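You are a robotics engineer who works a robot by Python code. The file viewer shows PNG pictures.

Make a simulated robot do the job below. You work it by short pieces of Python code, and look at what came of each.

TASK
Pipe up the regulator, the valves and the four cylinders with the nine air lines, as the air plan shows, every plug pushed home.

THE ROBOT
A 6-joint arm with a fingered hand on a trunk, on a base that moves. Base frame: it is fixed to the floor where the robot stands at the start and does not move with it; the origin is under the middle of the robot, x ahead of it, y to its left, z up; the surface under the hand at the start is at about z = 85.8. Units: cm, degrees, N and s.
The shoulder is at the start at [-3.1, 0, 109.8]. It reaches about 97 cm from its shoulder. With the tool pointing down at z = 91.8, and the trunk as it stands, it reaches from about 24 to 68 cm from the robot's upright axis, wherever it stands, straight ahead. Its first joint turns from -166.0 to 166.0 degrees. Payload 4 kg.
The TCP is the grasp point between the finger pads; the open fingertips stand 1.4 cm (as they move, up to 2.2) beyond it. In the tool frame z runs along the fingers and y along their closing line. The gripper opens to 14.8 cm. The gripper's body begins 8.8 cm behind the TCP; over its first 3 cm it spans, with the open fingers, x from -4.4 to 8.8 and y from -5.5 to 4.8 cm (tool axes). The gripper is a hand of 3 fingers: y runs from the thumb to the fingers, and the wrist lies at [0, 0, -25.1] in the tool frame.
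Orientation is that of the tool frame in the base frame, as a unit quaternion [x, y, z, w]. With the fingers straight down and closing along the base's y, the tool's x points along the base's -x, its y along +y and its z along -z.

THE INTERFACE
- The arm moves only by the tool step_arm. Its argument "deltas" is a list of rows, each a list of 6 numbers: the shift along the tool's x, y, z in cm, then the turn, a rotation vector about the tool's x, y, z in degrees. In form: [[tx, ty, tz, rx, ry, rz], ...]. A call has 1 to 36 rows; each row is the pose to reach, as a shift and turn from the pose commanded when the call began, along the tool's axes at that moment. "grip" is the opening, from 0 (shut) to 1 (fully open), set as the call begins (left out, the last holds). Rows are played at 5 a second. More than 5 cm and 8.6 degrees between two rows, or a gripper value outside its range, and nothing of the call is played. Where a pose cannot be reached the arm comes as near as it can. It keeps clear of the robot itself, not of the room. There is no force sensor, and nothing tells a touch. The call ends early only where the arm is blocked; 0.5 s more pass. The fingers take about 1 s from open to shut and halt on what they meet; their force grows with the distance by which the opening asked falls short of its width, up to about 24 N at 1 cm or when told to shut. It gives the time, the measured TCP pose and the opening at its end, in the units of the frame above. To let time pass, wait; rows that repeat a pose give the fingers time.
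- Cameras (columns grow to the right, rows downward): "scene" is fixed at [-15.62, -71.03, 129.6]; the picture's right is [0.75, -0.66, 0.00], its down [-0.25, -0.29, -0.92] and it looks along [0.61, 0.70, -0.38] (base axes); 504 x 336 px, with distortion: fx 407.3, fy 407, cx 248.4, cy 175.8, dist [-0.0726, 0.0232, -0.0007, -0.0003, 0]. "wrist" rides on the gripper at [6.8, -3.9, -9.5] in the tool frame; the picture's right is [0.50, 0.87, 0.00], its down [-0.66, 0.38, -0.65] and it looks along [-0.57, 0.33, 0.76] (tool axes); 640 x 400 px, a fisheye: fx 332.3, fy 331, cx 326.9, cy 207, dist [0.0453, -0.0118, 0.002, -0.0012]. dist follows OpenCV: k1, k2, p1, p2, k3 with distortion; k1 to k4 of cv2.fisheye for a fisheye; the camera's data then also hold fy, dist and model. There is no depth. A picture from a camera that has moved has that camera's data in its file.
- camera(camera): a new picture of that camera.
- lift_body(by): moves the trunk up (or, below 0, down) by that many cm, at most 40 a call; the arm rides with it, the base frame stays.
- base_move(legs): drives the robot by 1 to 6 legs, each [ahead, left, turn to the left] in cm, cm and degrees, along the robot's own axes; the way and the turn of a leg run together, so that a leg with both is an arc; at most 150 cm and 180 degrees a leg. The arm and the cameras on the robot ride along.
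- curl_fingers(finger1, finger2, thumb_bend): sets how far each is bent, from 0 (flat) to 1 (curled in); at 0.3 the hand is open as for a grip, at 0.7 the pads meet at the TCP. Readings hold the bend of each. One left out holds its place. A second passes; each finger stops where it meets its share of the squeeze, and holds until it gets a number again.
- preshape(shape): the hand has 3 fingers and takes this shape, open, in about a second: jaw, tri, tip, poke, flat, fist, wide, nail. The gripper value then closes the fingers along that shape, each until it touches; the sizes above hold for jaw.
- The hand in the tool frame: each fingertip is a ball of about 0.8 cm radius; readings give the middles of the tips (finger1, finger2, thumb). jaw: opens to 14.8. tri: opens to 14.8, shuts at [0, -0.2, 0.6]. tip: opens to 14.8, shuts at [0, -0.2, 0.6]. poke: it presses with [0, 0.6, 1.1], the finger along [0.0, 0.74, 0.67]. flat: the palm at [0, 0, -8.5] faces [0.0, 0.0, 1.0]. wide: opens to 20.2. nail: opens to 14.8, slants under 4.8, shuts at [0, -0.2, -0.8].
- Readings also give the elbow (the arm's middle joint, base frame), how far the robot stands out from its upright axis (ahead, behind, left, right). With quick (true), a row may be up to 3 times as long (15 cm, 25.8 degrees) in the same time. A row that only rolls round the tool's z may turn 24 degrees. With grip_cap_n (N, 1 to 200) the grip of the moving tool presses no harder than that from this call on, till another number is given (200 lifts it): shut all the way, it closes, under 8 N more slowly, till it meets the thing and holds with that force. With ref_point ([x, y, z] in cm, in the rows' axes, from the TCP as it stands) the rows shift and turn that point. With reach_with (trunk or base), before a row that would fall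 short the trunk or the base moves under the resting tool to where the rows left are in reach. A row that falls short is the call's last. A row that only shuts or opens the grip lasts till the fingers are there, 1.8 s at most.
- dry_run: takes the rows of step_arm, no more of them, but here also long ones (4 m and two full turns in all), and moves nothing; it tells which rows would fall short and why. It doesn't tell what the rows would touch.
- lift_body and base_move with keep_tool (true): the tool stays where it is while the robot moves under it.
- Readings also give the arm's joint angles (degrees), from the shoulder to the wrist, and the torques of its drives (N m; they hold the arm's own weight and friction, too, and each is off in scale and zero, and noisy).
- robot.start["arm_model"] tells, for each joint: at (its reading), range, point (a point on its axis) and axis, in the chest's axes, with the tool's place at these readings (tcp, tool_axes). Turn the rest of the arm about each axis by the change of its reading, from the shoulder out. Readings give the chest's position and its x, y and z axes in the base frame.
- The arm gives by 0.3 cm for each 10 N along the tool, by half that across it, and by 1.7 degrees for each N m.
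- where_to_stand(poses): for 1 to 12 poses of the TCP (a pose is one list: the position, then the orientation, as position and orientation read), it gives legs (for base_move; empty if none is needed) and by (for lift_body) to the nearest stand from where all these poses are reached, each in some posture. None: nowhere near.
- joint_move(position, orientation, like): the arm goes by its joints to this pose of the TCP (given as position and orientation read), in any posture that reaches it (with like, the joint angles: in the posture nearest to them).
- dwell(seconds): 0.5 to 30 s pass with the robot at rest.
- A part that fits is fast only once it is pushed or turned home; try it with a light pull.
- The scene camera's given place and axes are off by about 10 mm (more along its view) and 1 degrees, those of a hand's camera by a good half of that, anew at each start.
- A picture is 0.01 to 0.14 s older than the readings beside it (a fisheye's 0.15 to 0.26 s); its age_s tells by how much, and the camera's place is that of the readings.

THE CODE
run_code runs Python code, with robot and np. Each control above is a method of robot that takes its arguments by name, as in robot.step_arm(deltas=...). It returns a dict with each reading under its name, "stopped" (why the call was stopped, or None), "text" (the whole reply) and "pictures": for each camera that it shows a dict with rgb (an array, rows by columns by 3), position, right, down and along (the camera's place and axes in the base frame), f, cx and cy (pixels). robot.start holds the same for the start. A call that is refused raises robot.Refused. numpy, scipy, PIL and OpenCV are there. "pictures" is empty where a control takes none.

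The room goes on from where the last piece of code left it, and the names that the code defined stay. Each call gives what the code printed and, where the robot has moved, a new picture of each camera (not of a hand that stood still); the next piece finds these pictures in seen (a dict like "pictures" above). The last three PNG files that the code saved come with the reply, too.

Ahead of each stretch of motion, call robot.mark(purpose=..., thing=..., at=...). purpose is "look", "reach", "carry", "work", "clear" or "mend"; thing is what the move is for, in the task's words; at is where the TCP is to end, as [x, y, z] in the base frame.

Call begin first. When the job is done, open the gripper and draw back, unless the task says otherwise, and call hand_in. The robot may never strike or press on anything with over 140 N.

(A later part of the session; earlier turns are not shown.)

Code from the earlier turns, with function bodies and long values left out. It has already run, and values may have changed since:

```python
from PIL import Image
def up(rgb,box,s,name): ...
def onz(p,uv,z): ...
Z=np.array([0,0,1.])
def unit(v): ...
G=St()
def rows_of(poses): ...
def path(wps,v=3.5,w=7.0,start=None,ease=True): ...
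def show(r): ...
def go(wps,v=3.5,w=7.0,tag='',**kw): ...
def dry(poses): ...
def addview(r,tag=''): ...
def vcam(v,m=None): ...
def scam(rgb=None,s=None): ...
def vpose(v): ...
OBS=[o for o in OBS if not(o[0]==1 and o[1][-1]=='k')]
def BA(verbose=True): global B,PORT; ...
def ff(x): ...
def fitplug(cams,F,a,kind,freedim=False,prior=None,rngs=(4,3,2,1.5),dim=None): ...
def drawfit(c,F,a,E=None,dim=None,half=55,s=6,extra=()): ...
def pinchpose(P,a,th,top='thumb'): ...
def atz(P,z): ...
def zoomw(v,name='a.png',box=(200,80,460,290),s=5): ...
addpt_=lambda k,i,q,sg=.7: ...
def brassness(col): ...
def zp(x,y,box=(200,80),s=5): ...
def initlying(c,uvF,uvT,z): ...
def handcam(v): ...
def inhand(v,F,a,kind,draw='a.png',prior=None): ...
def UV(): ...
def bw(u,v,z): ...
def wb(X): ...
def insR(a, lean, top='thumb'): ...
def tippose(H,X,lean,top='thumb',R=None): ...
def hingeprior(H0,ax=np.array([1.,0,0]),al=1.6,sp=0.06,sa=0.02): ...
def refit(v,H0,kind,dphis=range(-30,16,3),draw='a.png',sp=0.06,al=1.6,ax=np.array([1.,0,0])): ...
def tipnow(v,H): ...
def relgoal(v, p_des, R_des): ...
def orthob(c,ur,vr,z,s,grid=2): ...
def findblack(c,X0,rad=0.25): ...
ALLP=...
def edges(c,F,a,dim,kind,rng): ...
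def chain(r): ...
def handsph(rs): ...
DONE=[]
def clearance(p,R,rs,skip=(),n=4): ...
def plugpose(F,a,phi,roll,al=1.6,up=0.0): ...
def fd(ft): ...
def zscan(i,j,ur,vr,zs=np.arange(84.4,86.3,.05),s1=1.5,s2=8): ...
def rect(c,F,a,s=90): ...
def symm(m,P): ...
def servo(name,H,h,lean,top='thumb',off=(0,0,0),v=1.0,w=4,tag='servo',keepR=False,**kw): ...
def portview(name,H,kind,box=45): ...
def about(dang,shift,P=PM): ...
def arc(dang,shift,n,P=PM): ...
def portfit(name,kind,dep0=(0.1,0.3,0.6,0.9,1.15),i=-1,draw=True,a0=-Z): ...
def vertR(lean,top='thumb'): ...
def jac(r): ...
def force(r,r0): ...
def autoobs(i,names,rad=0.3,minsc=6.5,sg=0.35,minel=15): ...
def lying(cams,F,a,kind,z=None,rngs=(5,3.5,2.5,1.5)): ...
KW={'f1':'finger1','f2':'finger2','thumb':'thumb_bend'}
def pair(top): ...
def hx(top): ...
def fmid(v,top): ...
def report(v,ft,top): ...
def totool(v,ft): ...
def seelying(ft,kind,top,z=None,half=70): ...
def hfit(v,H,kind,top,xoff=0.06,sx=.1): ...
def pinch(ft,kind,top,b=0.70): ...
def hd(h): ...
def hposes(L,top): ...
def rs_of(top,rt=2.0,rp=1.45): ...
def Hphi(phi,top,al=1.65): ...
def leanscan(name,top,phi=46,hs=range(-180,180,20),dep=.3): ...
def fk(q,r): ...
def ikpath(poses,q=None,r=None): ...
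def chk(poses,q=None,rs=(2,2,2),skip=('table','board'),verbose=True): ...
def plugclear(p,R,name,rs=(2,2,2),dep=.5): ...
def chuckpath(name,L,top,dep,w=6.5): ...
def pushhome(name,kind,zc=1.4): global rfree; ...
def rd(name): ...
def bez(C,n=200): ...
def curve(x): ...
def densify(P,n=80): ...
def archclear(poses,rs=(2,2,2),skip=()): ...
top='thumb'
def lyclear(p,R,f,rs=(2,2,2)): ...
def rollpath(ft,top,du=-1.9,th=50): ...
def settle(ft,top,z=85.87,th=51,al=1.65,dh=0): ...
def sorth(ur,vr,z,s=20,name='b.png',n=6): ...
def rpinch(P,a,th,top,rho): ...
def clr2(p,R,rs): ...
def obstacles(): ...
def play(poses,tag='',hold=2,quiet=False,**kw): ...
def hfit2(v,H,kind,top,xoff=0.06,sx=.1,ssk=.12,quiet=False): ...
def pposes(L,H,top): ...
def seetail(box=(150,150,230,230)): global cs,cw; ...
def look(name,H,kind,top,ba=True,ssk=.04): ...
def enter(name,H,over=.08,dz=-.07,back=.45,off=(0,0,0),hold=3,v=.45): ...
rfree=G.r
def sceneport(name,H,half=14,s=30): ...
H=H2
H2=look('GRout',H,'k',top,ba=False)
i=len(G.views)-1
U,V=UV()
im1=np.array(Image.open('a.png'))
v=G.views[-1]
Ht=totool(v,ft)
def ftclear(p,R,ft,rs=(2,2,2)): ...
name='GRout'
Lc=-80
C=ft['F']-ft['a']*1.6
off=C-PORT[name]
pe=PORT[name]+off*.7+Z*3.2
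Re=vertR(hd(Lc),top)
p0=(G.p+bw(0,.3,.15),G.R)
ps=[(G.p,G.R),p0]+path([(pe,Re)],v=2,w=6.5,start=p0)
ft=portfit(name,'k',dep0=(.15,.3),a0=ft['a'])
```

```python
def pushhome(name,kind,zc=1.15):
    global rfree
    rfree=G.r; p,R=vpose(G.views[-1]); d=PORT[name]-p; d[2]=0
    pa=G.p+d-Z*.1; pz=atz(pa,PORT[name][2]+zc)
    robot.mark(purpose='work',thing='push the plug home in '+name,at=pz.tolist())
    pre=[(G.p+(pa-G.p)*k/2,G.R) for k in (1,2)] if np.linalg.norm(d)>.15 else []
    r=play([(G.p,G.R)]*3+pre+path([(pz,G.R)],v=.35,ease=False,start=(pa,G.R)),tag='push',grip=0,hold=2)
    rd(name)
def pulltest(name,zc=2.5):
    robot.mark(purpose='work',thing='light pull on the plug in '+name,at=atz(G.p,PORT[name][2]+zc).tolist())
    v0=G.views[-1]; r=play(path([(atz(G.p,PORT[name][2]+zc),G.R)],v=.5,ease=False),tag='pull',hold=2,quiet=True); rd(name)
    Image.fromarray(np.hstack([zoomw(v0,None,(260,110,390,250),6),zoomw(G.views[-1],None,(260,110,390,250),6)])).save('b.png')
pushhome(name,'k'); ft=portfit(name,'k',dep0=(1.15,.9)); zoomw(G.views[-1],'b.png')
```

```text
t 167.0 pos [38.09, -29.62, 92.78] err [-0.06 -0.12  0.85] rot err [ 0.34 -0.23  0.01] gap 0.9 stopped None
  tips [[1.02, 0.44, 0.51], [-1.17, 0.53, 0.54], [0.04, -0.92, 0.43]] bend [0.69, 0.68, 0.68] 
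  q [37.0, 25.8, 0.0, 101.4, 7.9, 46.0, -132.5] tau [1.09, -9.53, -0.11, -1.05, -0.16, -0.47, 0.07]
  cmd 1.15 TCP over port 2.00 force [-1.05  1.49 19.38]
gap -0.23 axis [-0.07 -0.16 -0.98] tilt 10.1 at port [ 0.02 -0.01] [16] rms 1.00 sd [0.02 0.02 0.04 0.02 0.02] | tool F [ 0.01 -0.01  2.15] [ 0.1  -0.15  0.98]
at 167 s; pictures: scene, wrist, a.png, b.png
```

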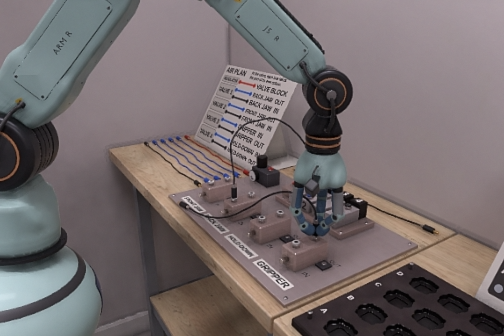

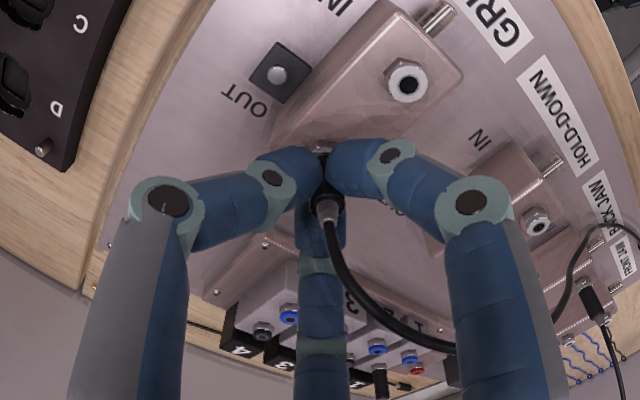

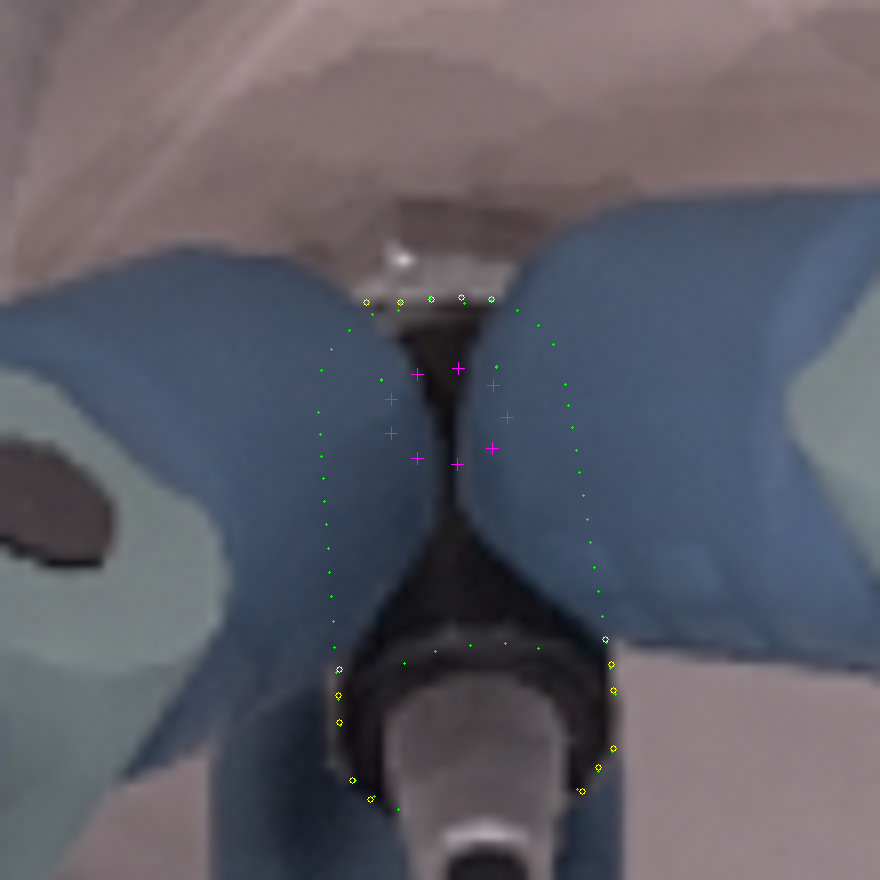

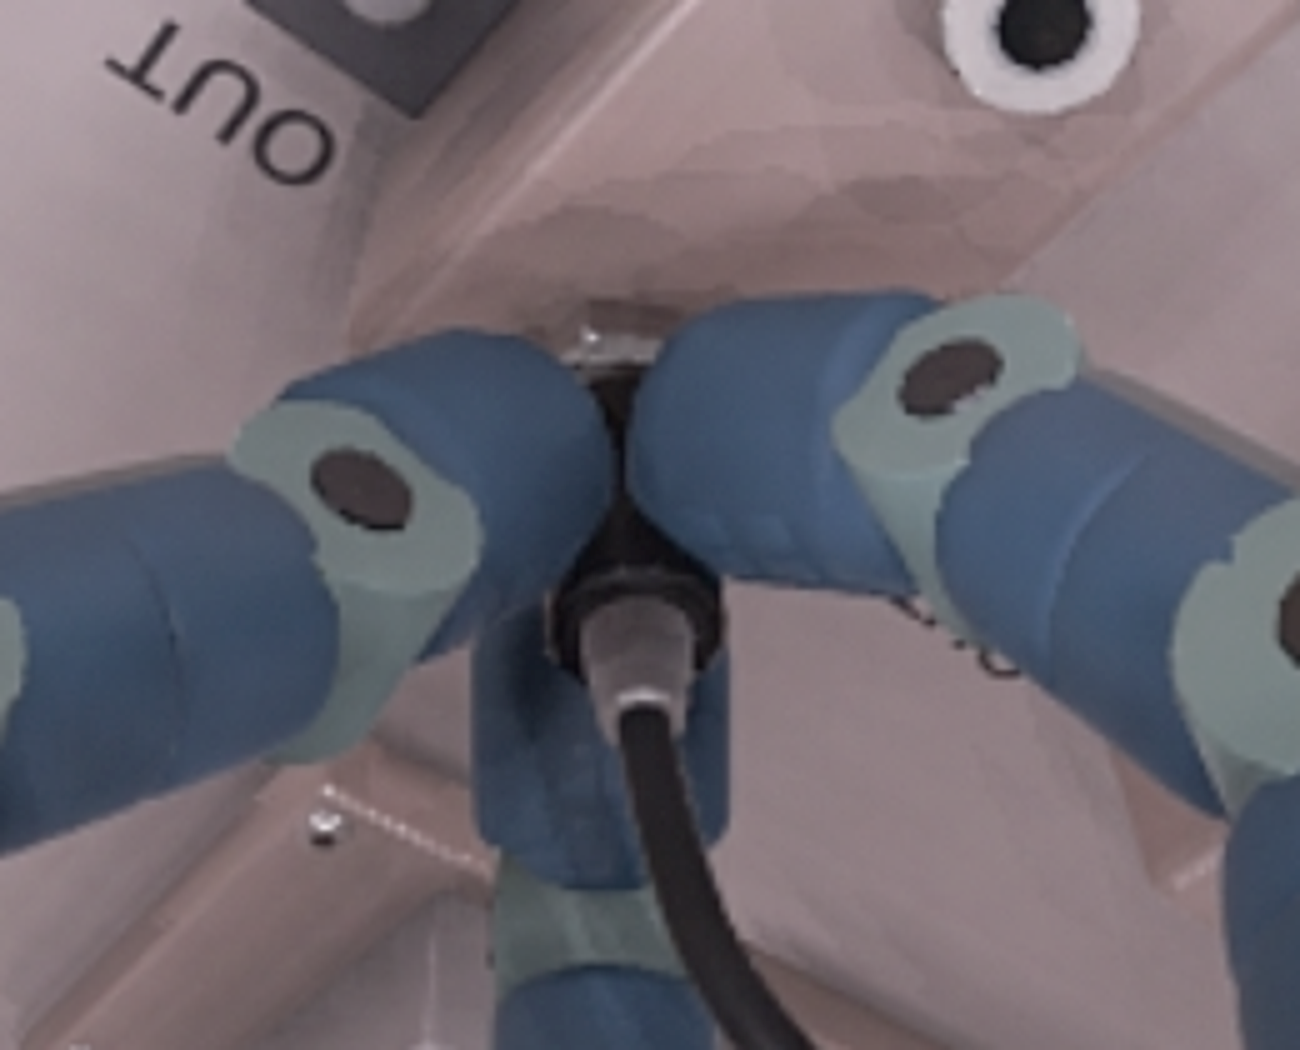

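```python
v0=G.views[-1]
r=play([(atz(G.p,PORT[name][2]+.8),G.R)],tag='press',hold=2,quiet=True); rd(name)
Image.fromarray(np.hstack([zoomw(v0,None,(260,110,390,250),6),zoomw(G.views[-1],None,(260,110,390,250),6)])).save('a.png')
pulltest(name)
```

```text
cmd 0.80 TCP over port 1.94 force [-1.07  0.9  27.84]
  cmd 2.50 TCP over port 1.97 force [ 1.55  0.41 -9.33]
at 169 s; pictures: scene, wrist, a.png, b.png
```

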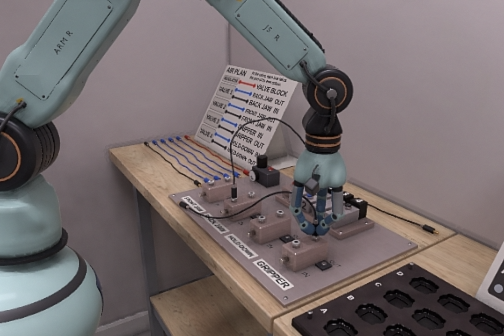

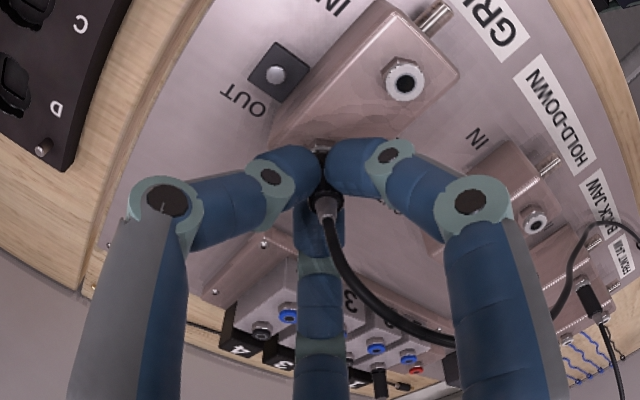

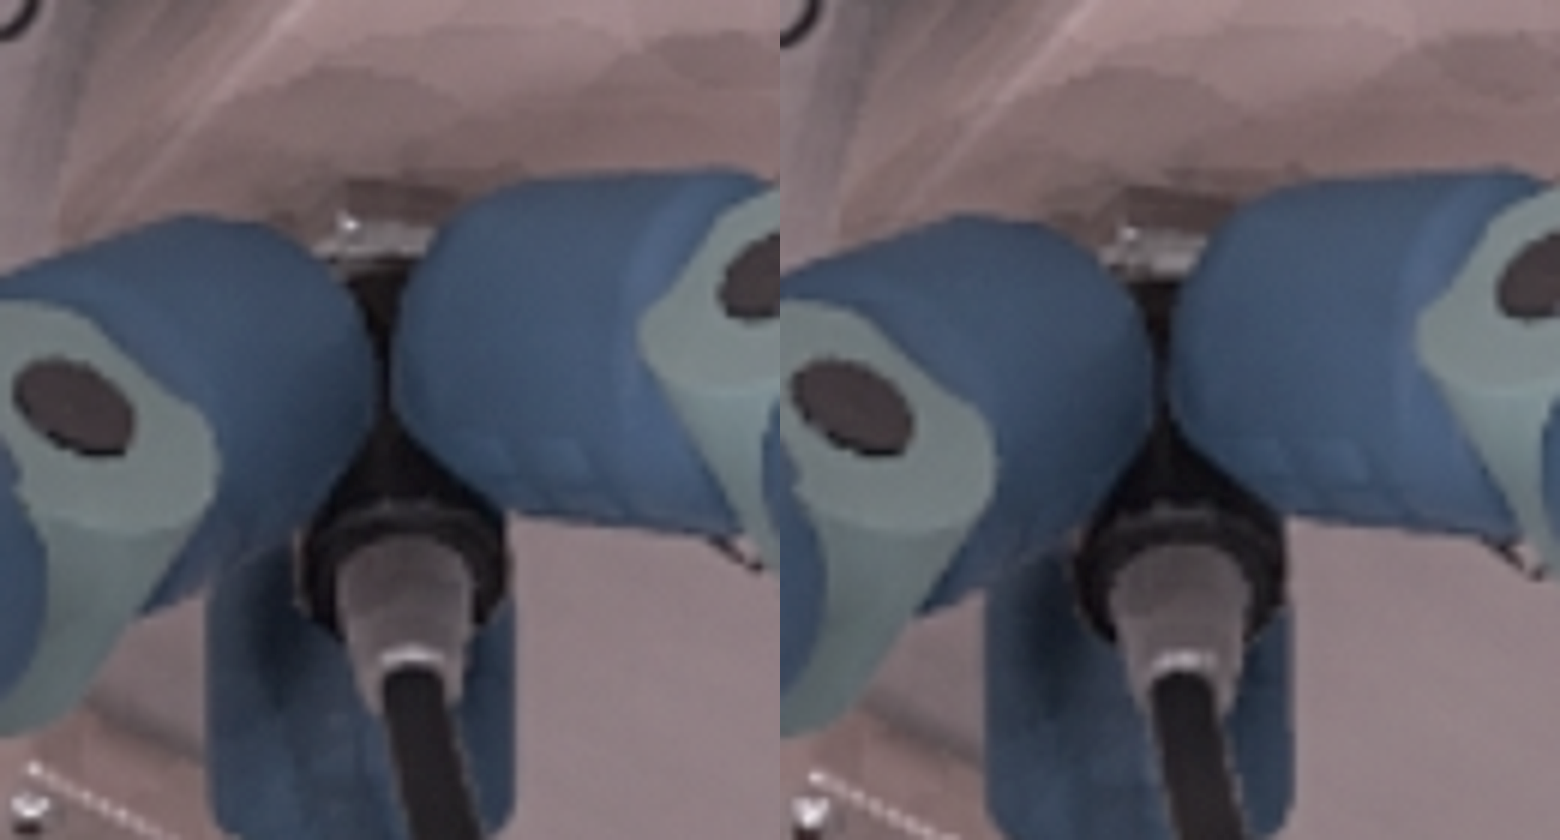

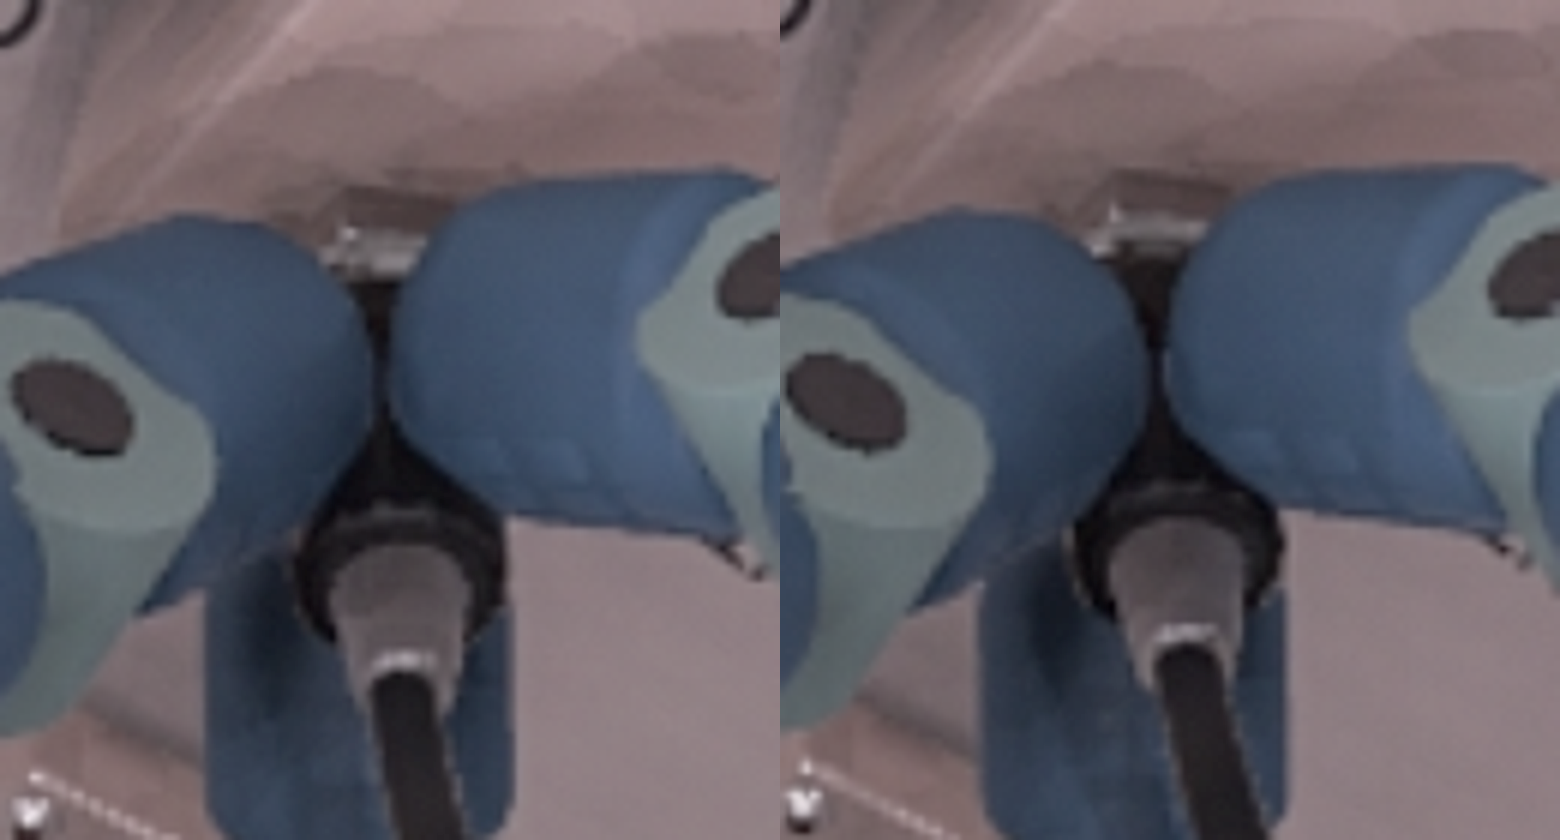

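```python
def release(name,wps,tag='rise',grip=.165,v=3.2,w=7,hold=2,thing=None,purpose=None):
    DONE.append(name); p1=atz(G.p,G.r['position'][2]+.15); R1=G.R
    robot.mark(purpose='clear',thing='air line at '+name,at=(p1+Z*6).tolist())
    ps=[(p1,R1)]*2+path([(p1+Z*5.5,R1)]+wps,v=v,w=w,start=(p1,R1))
    return ps
top='f1'
wps=hposes([(40.5,-21,104,150,0),(34,-9,104.5,118,8),(31,5,99,100,22)],top)
ps=release('GRout',wps); Q=chk(ps,skip=('table','board','c_GRout','P_GRout')); print(archclear(ps)); t_=dry(ps); print(t_)
r=play(ps[:7],tag='rise',grip=.16,hold=0,quiet=True) if False else None
```

```text
rows 17 end q [ 16.   0.   0. 129.  30.  53. -67.] min margin [126.  83.  99.  18. 134.  53.  40.] min q6 46 max step 8 err 0.00 clear ((1.63, 'f1.2', 'c_GRin'), 0)
[(2.4, 'f2.0', 'K1', 16)]
every row is in reach
fingertips at the last pose, as now bent (base frame): [[31.3, 1.4, 99.8], [32.4, -0.3, 99.1], [30.6, 0.0, 99.2]]
at 169 s; pictures: scene, wrist
```

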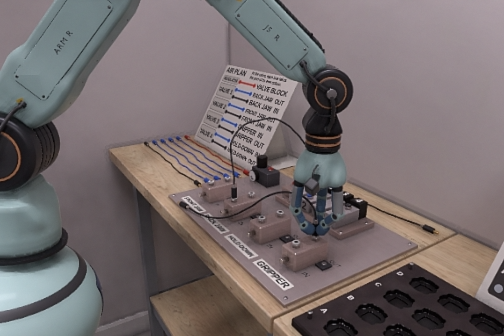

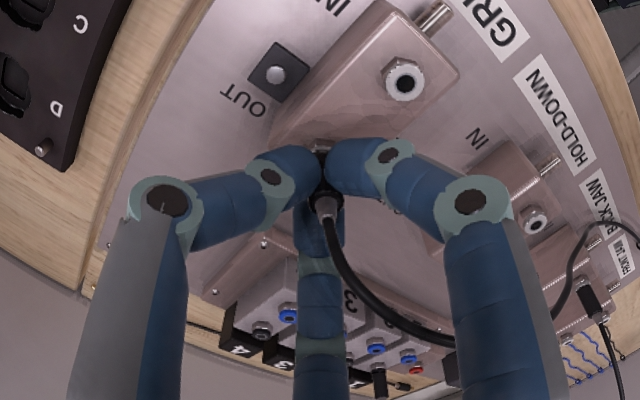

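```python
def sfit(F,h,kind,z,n=8):
    c=scam(np.mean([robot.camera(camera='scene')['pictures']['scene']['rgb'] for _ in range(n)],0).astype(np.uint8)); best=None
    for dl in (0,.5,-.5):
        for ds in (0,.7,-.7):
            for dh in (0,12,-12):
                a=hd(h+dh); f=lying([c],F+np.cross(Z,a)*dl+a*ds,a,kind,z); sc=f['n'][0]/(.3+f['rms'])
                if best is None or sc>best[0]: best=(sc,f)
    f=best[1]; print('scene: F',wb(f['F']),'heading %.0f'%np.degrees(np.arctan2(f['a']@V,f['a']@U)),f['n'],'%.2f'%f['rms'])
    Image.fromarray(drawfit(c,f['F'],f['a'],None,None,22,18)).save('c.png'); return f
ft=sfit(bw(30.2,11.8,86.43),103,'k',86.43); P=wb(ft['F']-ft['a']*1.65); print(P)
wps=hposes([(40.5,-21,104,150,0),(34,-8,104,116,10),(P[0]+.3,P[1]-3,97,98,28),(P[0],P[1]-.3,90.6,94,42)],top)
DONE.remove('GRout'); ps=release('GRout',wps); Q=chk(ps,skip=('table','board','c_GRout','P_GRout')); print(archclear(ps))
if Q[:,3].max()<146:
    r=play(ps[:7],tag='rise',grip=.16,hold=0,quiet=True) if False else None
```

```text
scene: F [30.16 11.68 86.43] heading 102 [39] 0.50
[30.52 10.07 86.43]
rows 20 end q [ 20.  18.   0. 134.  60.  52. -97.] min margin [126.  84.  99.  13. 104.  52.  40.] min q6 46 max step 11 err 0.00 clear ((1.63, 'f1.2', 'c_GRin'), 0)
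[(2.1, 'f2.0', 'K1', 16)]
at 169 s; pictures: c.png
```

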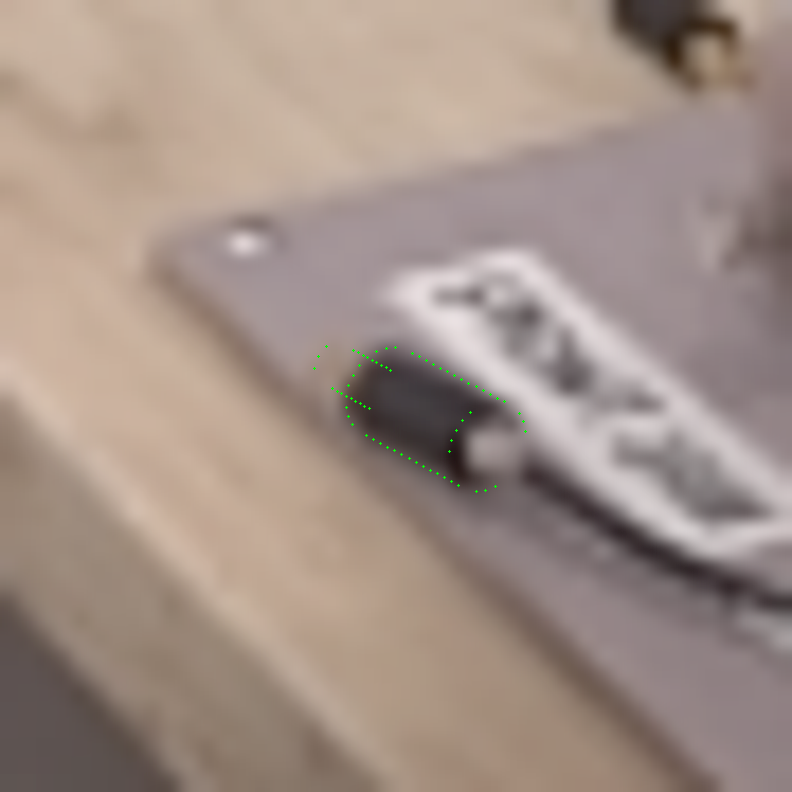

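```python
def runrelease(ps,thing,grip=.16,tag='pre',n=7,hold=3):
    r=robot.step_arm(deltas=rows_of(ps[:n]),grip=grip); G.r=r; G.p,G.R=ps[n-1][0].copy(),ps[n-1][1]
    if r['stopped'] or 'out of reach' in r['text']: print(r['text']); raise RuntimeError('short')
    robot.mark(purpose='reach',thing=thing,at=ps[-1][0].tolist())
    return play(ps[n:],tag=tag,hold=hold)
r=runrelease(ps,'free plug of the GRIPPER OUT line',n=6)
ft=seelying(ft,'k',top,z=86.43); v=G.views[-1]; up(v['w']['rgb'],(0,0,640,400),2,'b.png'); up(v['s']['rgb'],(140,130,380,290),5,'c.png')
```

```text
t 174.1 pos [31.83, 4.65, 91.78] err [ 0.1  -0.11  0.2 ] rot err [0.05 0.25 0.04] gap 2.59 stopped None
  tips [[1.73, 0.94, 0.58], [-1.81, 0.97, 0.64], [-0.02, -1.97, 0.42]] bend [0.64, 0.64, 0.63] 
  q [20.0, 18.3, 0.0, 133.6, 60.0, 52.5, -96.5] tau [0.35, -14.68, 0.03, -2.86, 0.11, 0.49, 0.09]
lying [29.78 11.66 86.43] heading 97.0 phi 48.0 skew -2.9 | along -2.19 up 4.13 side -0.53 n [12] rms 0.27
at 174 s; pictures: scene, wrist, a.png, b.png, c.png
```

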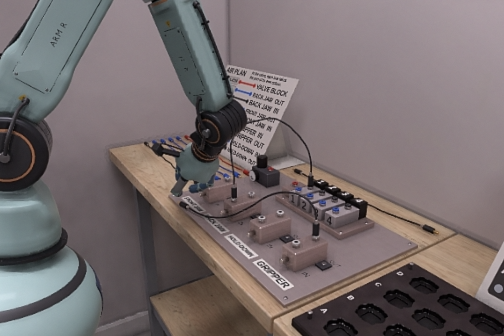

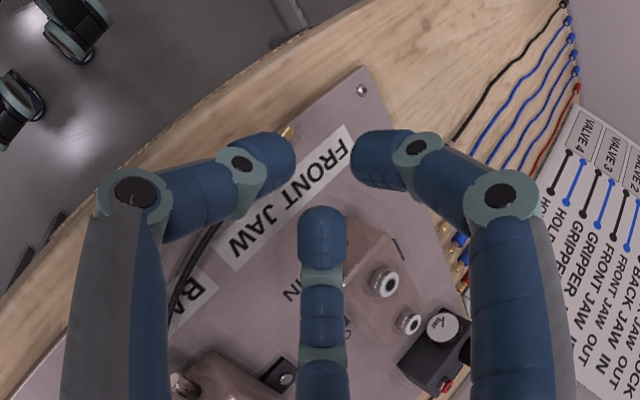

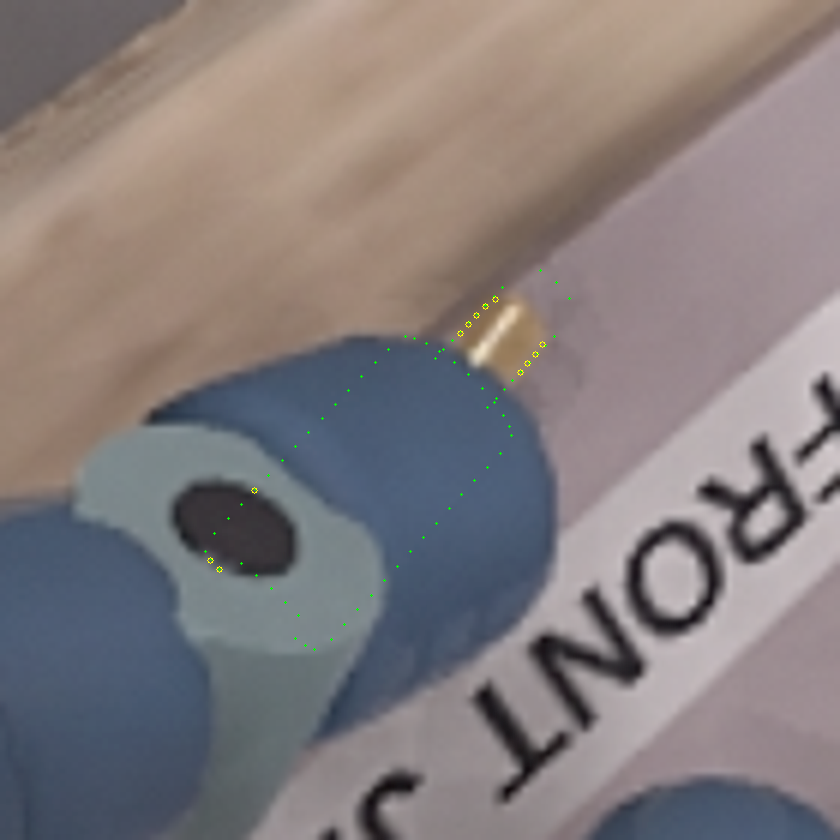

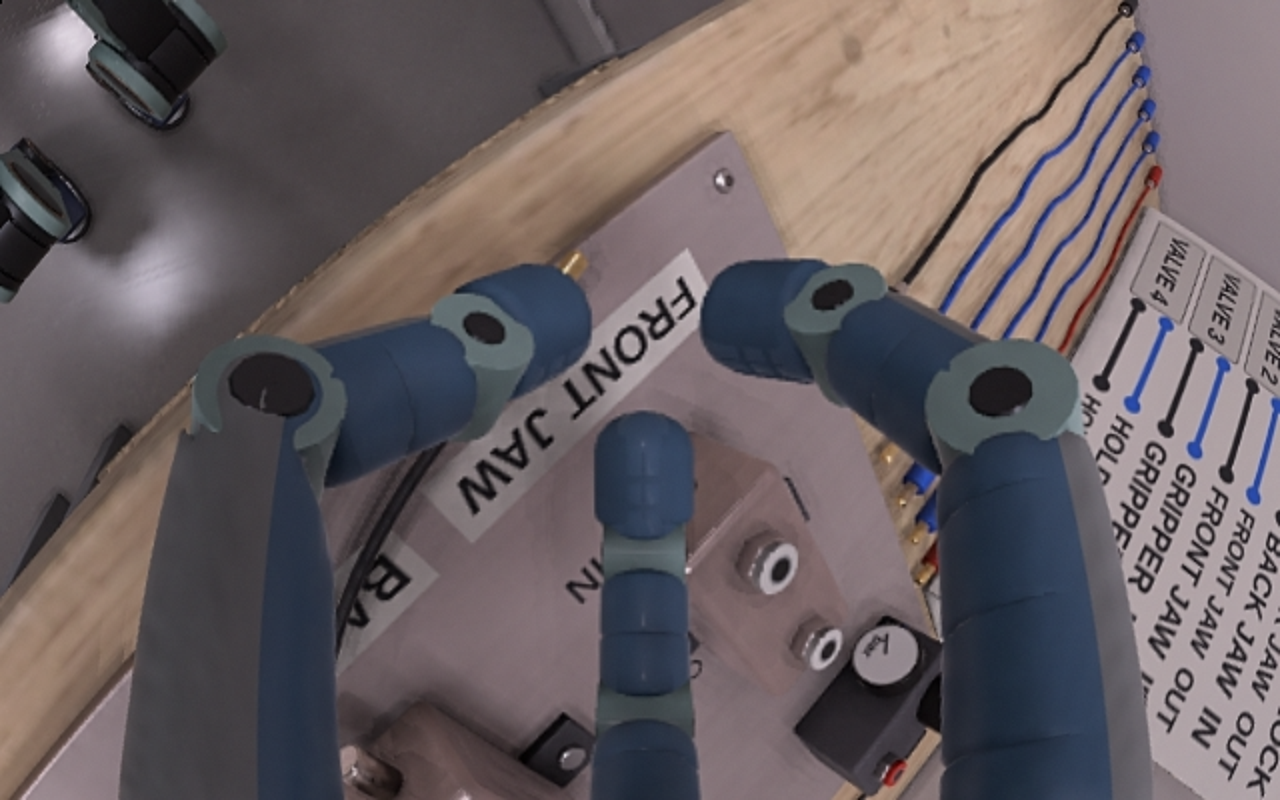

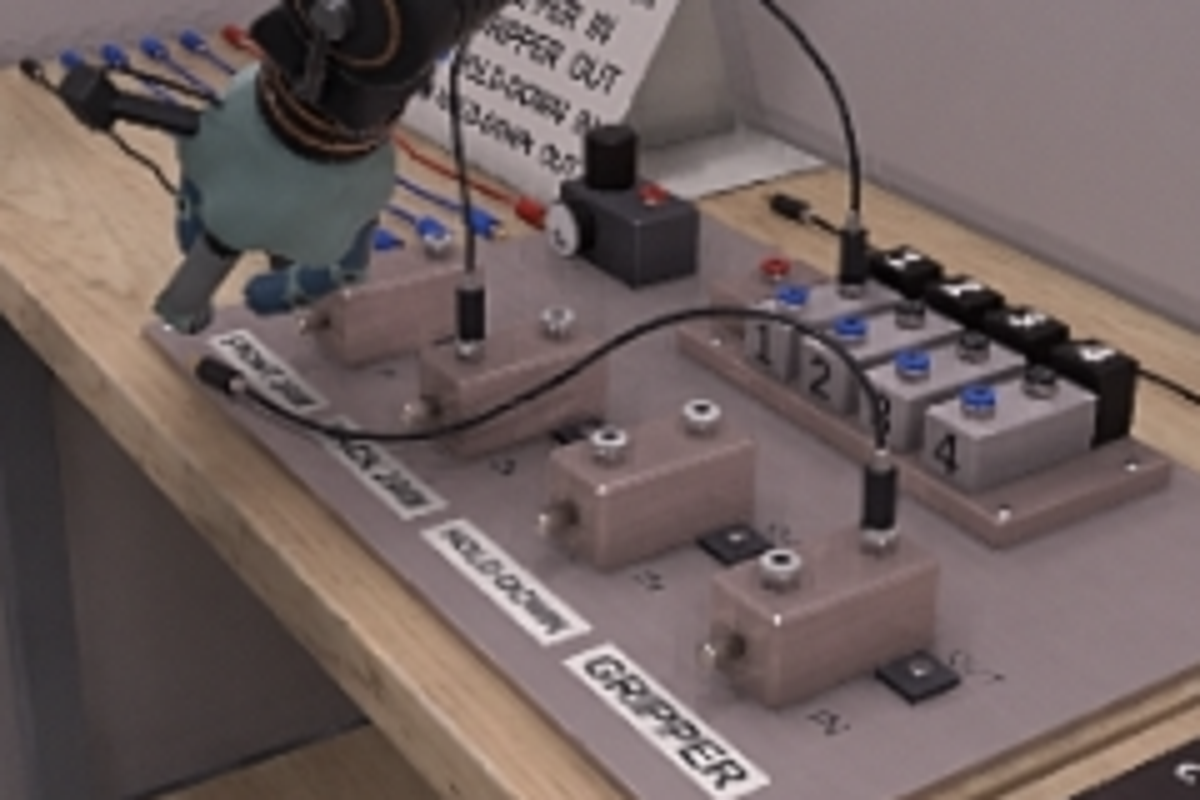

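```python
i=len(G.views)-1; t=autoobs(i,[k for k in ALLP if k not in DONE],.35,minel=15); print([o[1] for o in OBS if o[0]==i]); BA(False); U,V=UV(); print(G.views[i]['d'])
cw=vcam(G.views[-1]); T=onz(cw,np.array([291,129.]),86.43); print('tip by wrist',wb(T))
fs=sfit(bw(30.16,11.68,86.43),102,'k',86.43); print('tip by scene',wb(fs['F']+fs['a']*1.2))
ft=dict(fs,F=fs['F']-U*.15); Pp=ft['F']-ft['a']*1.65
for h in (94,98,102):
    for rho in (0,-6,-10):
        p,R=rpinch(atz(Pp,86.62),hd(h),51,top,rho); print(h,rho,clearance(p,R,(2,2,2),('table','board'),2),clr2(p,R,(2,2,2)),ikpath([(p,R)])[0].round(0)[[3,5]])
```

```text
['FJin', 'FJout', 'reg']
[ 0.01  0.01  0.01  0.01  0.03 -0.04]
tip by wrist [29.75 12.59 86.43]
scene: F [30.17 11.69 86.43] heading 102 [39] 0.38
tip by scene [29.92 12.86 86.43]
94 0 [(0.89, 'f2.2', 'FJrod'), (1.34, 'f2.1', 'FJ')] -0.19 f2.2 |  0.61 th.2 [132.  58.]
94 -6 [(0.83, 'f2.2', 'FJrod'), (1.41, 'f2.1', 'FJ')] -0.00 f2.2 |  0.40 th.1 [135.  57.]
94 -10 [(0.83, 'f2.2', 'FJrod'), (1.47, 'f2.1', 'FJ')]  0.12 f2.2 |  0.18 th.1 [137.  57.]
98 0 [(0.69, 'f2.2', 'FJrod'), (1.09, 'f2.1', 'FJ')] -0.19 f2.2 |  0.61 th.2 [129.  59.]
98 -6 [(0.62, 'f2.2', 'FJrod'), (1.16, 'f2.1', 'FJ')] -0.00 f2.2 |  0.40 th.1 [132.  58.]
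98 -10 [(0.62, 'f2.2', 'FJrod'), (1.23, 'f2.1', 'FJ')]  0.12 f2.2 |  0.18 th.1 [134.  57.]
102 0 [(0.46, 'palm', 'P_BJin'), (0.5, 'f2.2', 'FJrod')] -0.19 f2.2 |  0.61 th.2 [127.  60.]
102 -6 [(0.42, 'f2.2', 'FJrod'), (0.89, 'f2.1', 'FJ')] -0.00 f2.2 |  0.40 th.1 [130.  59.]
102 -10 [(0.42, 'f2.2', 'FJrod'), (0.97, 'f2.1', 'FJ')]  0.12 f2.2 |  0.18 th.1 [132.  58.]
at 174 s; pictures: c.png
```

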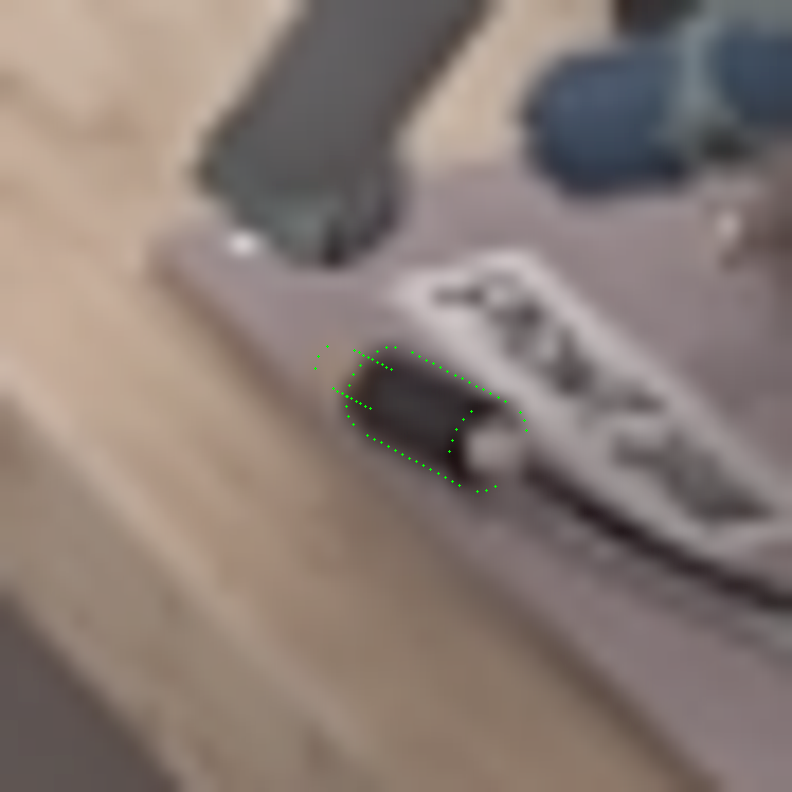

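```python
ft=dict(fs,F=fs['F']-U*.15-V*.15); Pp=ft['F']-ft['a']*1.65
p,R=rpinch(atz(Pp,87.6),hd(100),52,top,-5); e=np.array(G.r['position'])-G.p
r=go([(p-e*.4,R)],v=1.2,w=4,tag='d',hold=3); ft=seelying(ft,'k',top,z=86.43); zoomw(G.views[-1],'b.png')
```

```text
t 175.8 pos [31.55, 4.83, 88.76] err [0.08 0.03 0.24] rot err [-0.08  0.3  -0.38] gap 2.59 stopped None
  tips [[1.73, 0.94, 0.58], [-1.81, 0.97, 0.64], [-0.02, -1.97, 0.42]] bend [0.64, 0.64, 0.63] 
  q [23.8, 29.7, 0.0, 130.6, 64.1, 60.0, -114.7] tau [0.9, -16.91, -0.16, -1.7, 0.05, 0.66, 0.07]
lying [29.95 11.41 86.4 ] heading 102.0 phi 37.5 skew -2.4 | along -1.71 up 1.02 side -0.26 n [41] rms 0.47
at 176 s; pictures: scene, wrist, a.png, b.png
```

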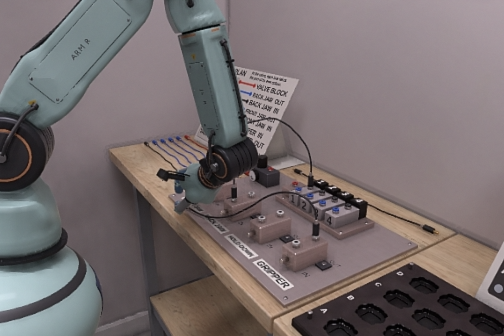

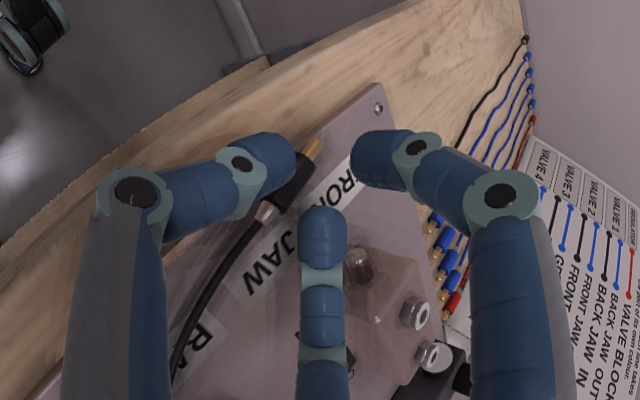

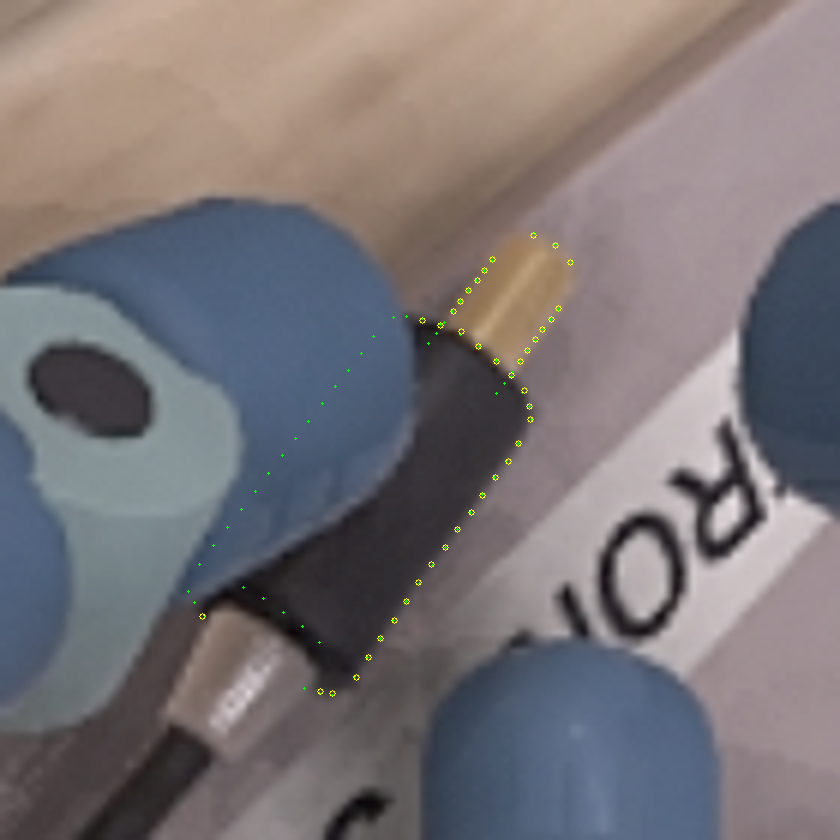

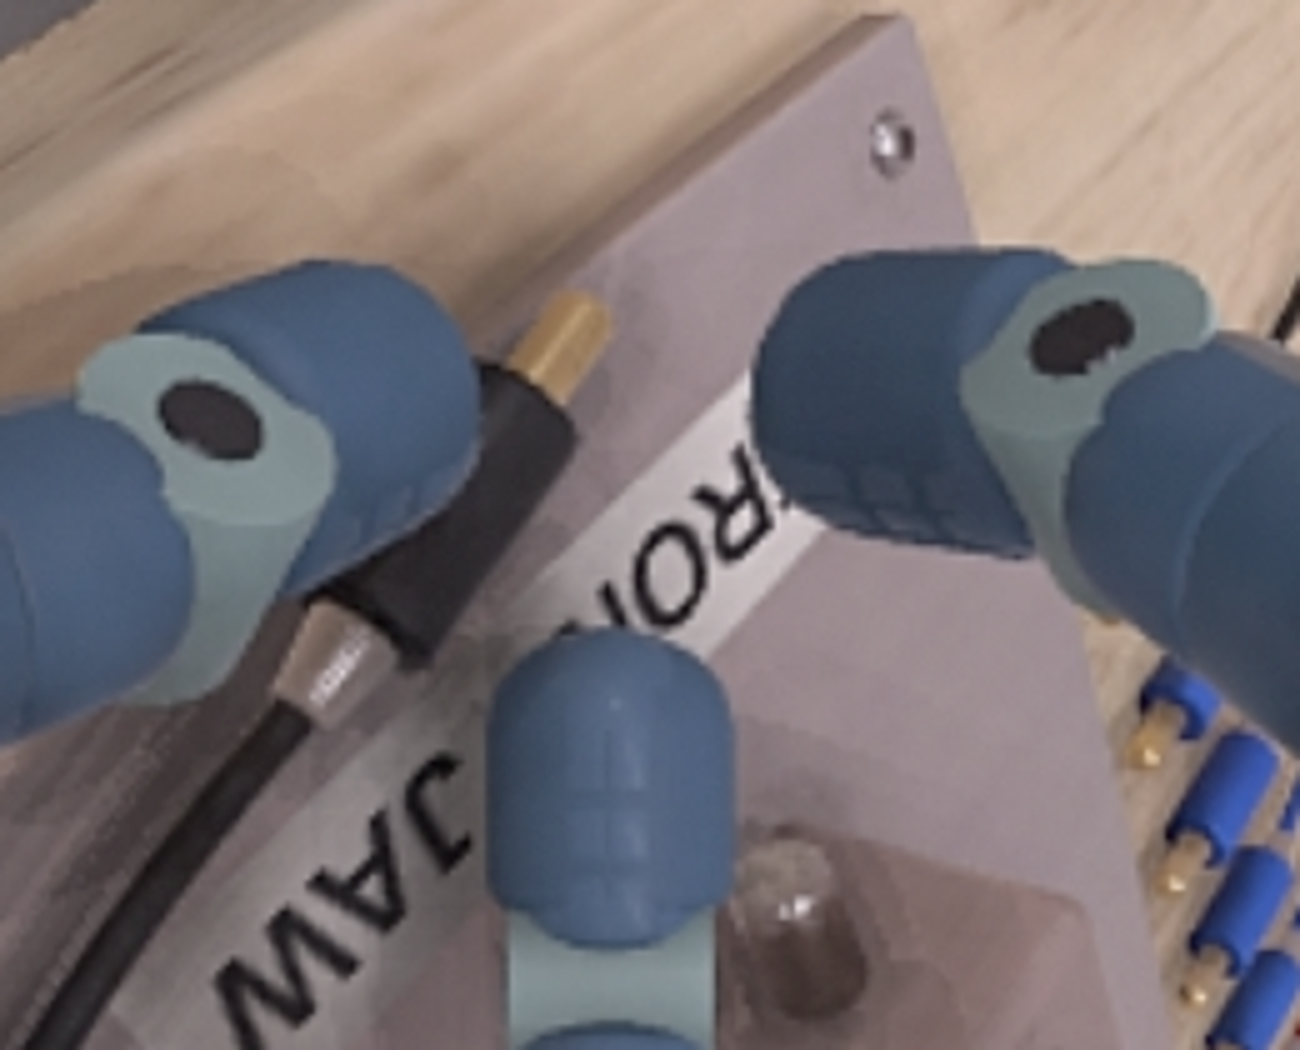

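```python
def nudge(ft,top,along=-1.82,upv=0.1,side=0.,v=.5,hold=2,**kw):
    vw=G.views[-1]; p,R=vpose(vw); Ht=totool(vw,ft); a=Ht['a']; u_=unit(np.cross(hx(top),a)); s_=np.cross(a,u_); s_*=np.sign(s_@hx(top))
    d=R.apply(Ht['F']+a*along+u_*upv-s_*side-fmid(vw,top)); print('nudge',wb(d))
    dh=d-Z*d[2]
    wps=[(G.p+dh+Z*d[2]*.45,G.R),(G.p+d,G.R)] if abs(d[2])>.6 else [(G.p+d,G.R)]
    return go(wps,v=v,tag='settle',hold=hold,**kw)
rfree=G.r; r=nudge(ft,top,hold=3); print(force(G.r,rfree)); ft=seelying(ft,'k',top,z=86.43)
```

```text
nudge [-0.15 -0.16 -0.93]
t 177.1 pos [31.29, 4.52, 87.7] err [-0.01 -0.15  0.12] rot err [-0.08  0.3  -0.38] gap 2.59 stopped None
  tips [[1.73, 0.94, 0.58], [-1.62, 1.01, 0.61], [-0.02, -1.97, 0.42]] bend [0.64, 0.64, 0.63] 
  q [24.1, 31.2, 0.0, 130.5, 64.6, 59.4, -116.2] tau [0.83, -16.57, -0.11, -1.41, 0.1, 0.68, 0.06]
[-0.   -0.86  0.57]
lying [29.98 11.47 86.32] heading 103.0 phi 37.5 skew -3.5 | along -1.89 up 0.25 side 0.15 n [58] rms 0.72
at 177 s; pictures: scene, wrist, a.png
```

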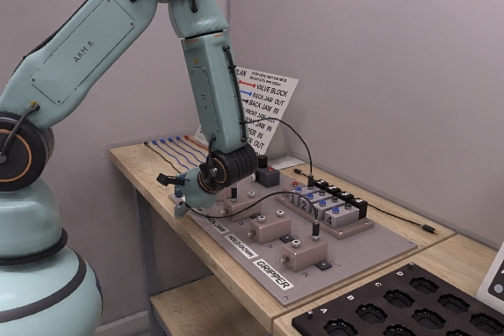

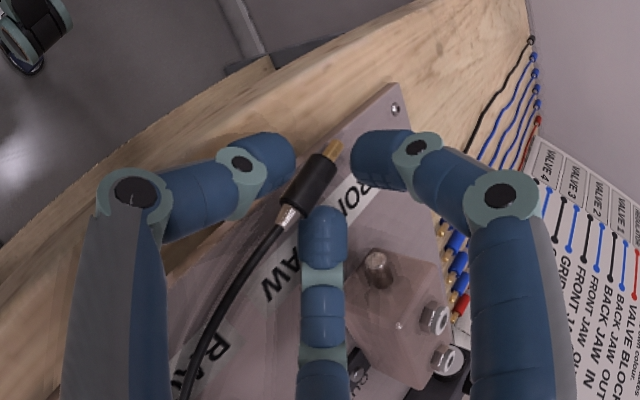

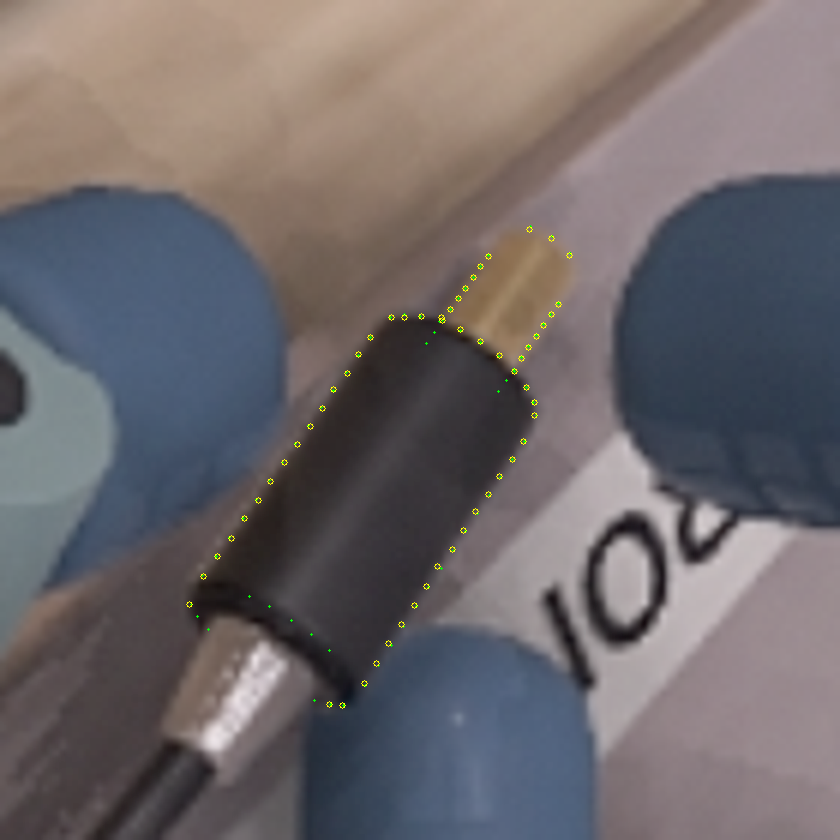

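```python
def pinch(ft,kind,top,b=0.70):
    H=totool(G.views[-1],ft)
    r=robot.curl_fingers(**{KW[k]:b for k in pair(top)}); G.r=r; show(r); v=addview(r,'pinch')
    H=hfit2(v,H,kind,top,ssk=.06); Image.fromarray(drawfit(handcam(v),H['F'],H['a'],H['E'][0],None,60,7)).save('a.png'); return H
H=pinch(ft,'k',top)
leanscan('v3k',top,phi=38,hs=[-140,-120,-105,-90,-75,-60,-50,50,65,80,110])
```

```text
t 178.4 pos [31.3, 4.53, 87.7] err [ 0.   -0.14  0.12] rot err [-0.08  0.3  -0.38] gap 0.7 stopped None
  tips [[1.73, 0.94, 0.58], [-1.38, 1.22, 1.02], [0.04, -0.32, 0.47]] bend [0.64, 0.63, 0.73] 
  q [24.1, 31.2, 0.0, 130.5, 64.6, 59.4, -116.2] tau [1.02, -16.3, -0.01, -1.46, 0.08, 0.73, 0.05]
in hand F [0.12 0.52 2.28] a [0.54 0.22 0.81] phi 35.4 skew -4.6 | along -1.69 up 0.30 side -0.20 n [33] rms 0.50
-140 [(0.29, 'f1.1', 'c_v4b'), (0.91, 'f1.2', 'c_v3b')] | chuck [(0.52, 'th.2', 'sol3')]
-120 [(0.31, 'f1.1', 'c_v4b'), (0.73, 'f1.2', 'c_v4k')] | chuck [(0.52, 'th.2', 'sol3')]
-105 [(0.2, 'f1.2', 'c_v4k'), (1.1, 'f1.1', 'c_v4b')] | chuck [(0.52, 'th.2', 'sol3')]
-90 [(0.12, 'f1.1', 'c_v4k'), (1.08, 'f1.1', 'sol4')] | chuck [(0.53, 'th.2', 'sol3')]
-75 [(0.2, 'f1.2', 'c_v4k'), (0.25, 'f1.1', 'sol4')] | chuck [(0.6, 'th.2', 'sol3')]
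-60 [(0.1, 'f1.1', 'sol4'), (0.45, 'f1.2', 'sol3')] | chuck [(0.78, 'f1.2', 'sol3')]
-50 [(-0.06, 'wrist', 'wall'), (0.1, 'f1.1', 'sol4')] | chuck [(0.64, 'f1.2', 'sol3')]
50 [(-0.06, 'wrist', 'wall'), (0.1, 'f1.1', 'sol2')] | chuck [(0.64, 'f1.2', 'sol3')]
65 [(0.1, 'f1.1', 'sol2'), (0.51, 'f1.2', 'c_v2k')] | chuck [(0.7, 'f2.2', 'sol3')]
80 [(-0.23, 'f1.0', 'P_v1k'), (0.13, 'f1.2', 'c_v2k')] | chuck [(0.57, 'f2.2', 'sol3')]
110 [(0.32, 'f1.2', 'c_v2k'), (0.79, 'f1.1', 'c_v2b')] | chuck [(0.52, 'f2.2', 'sol3')]
at 178 s; pictures: scene, wrist, a.png
```

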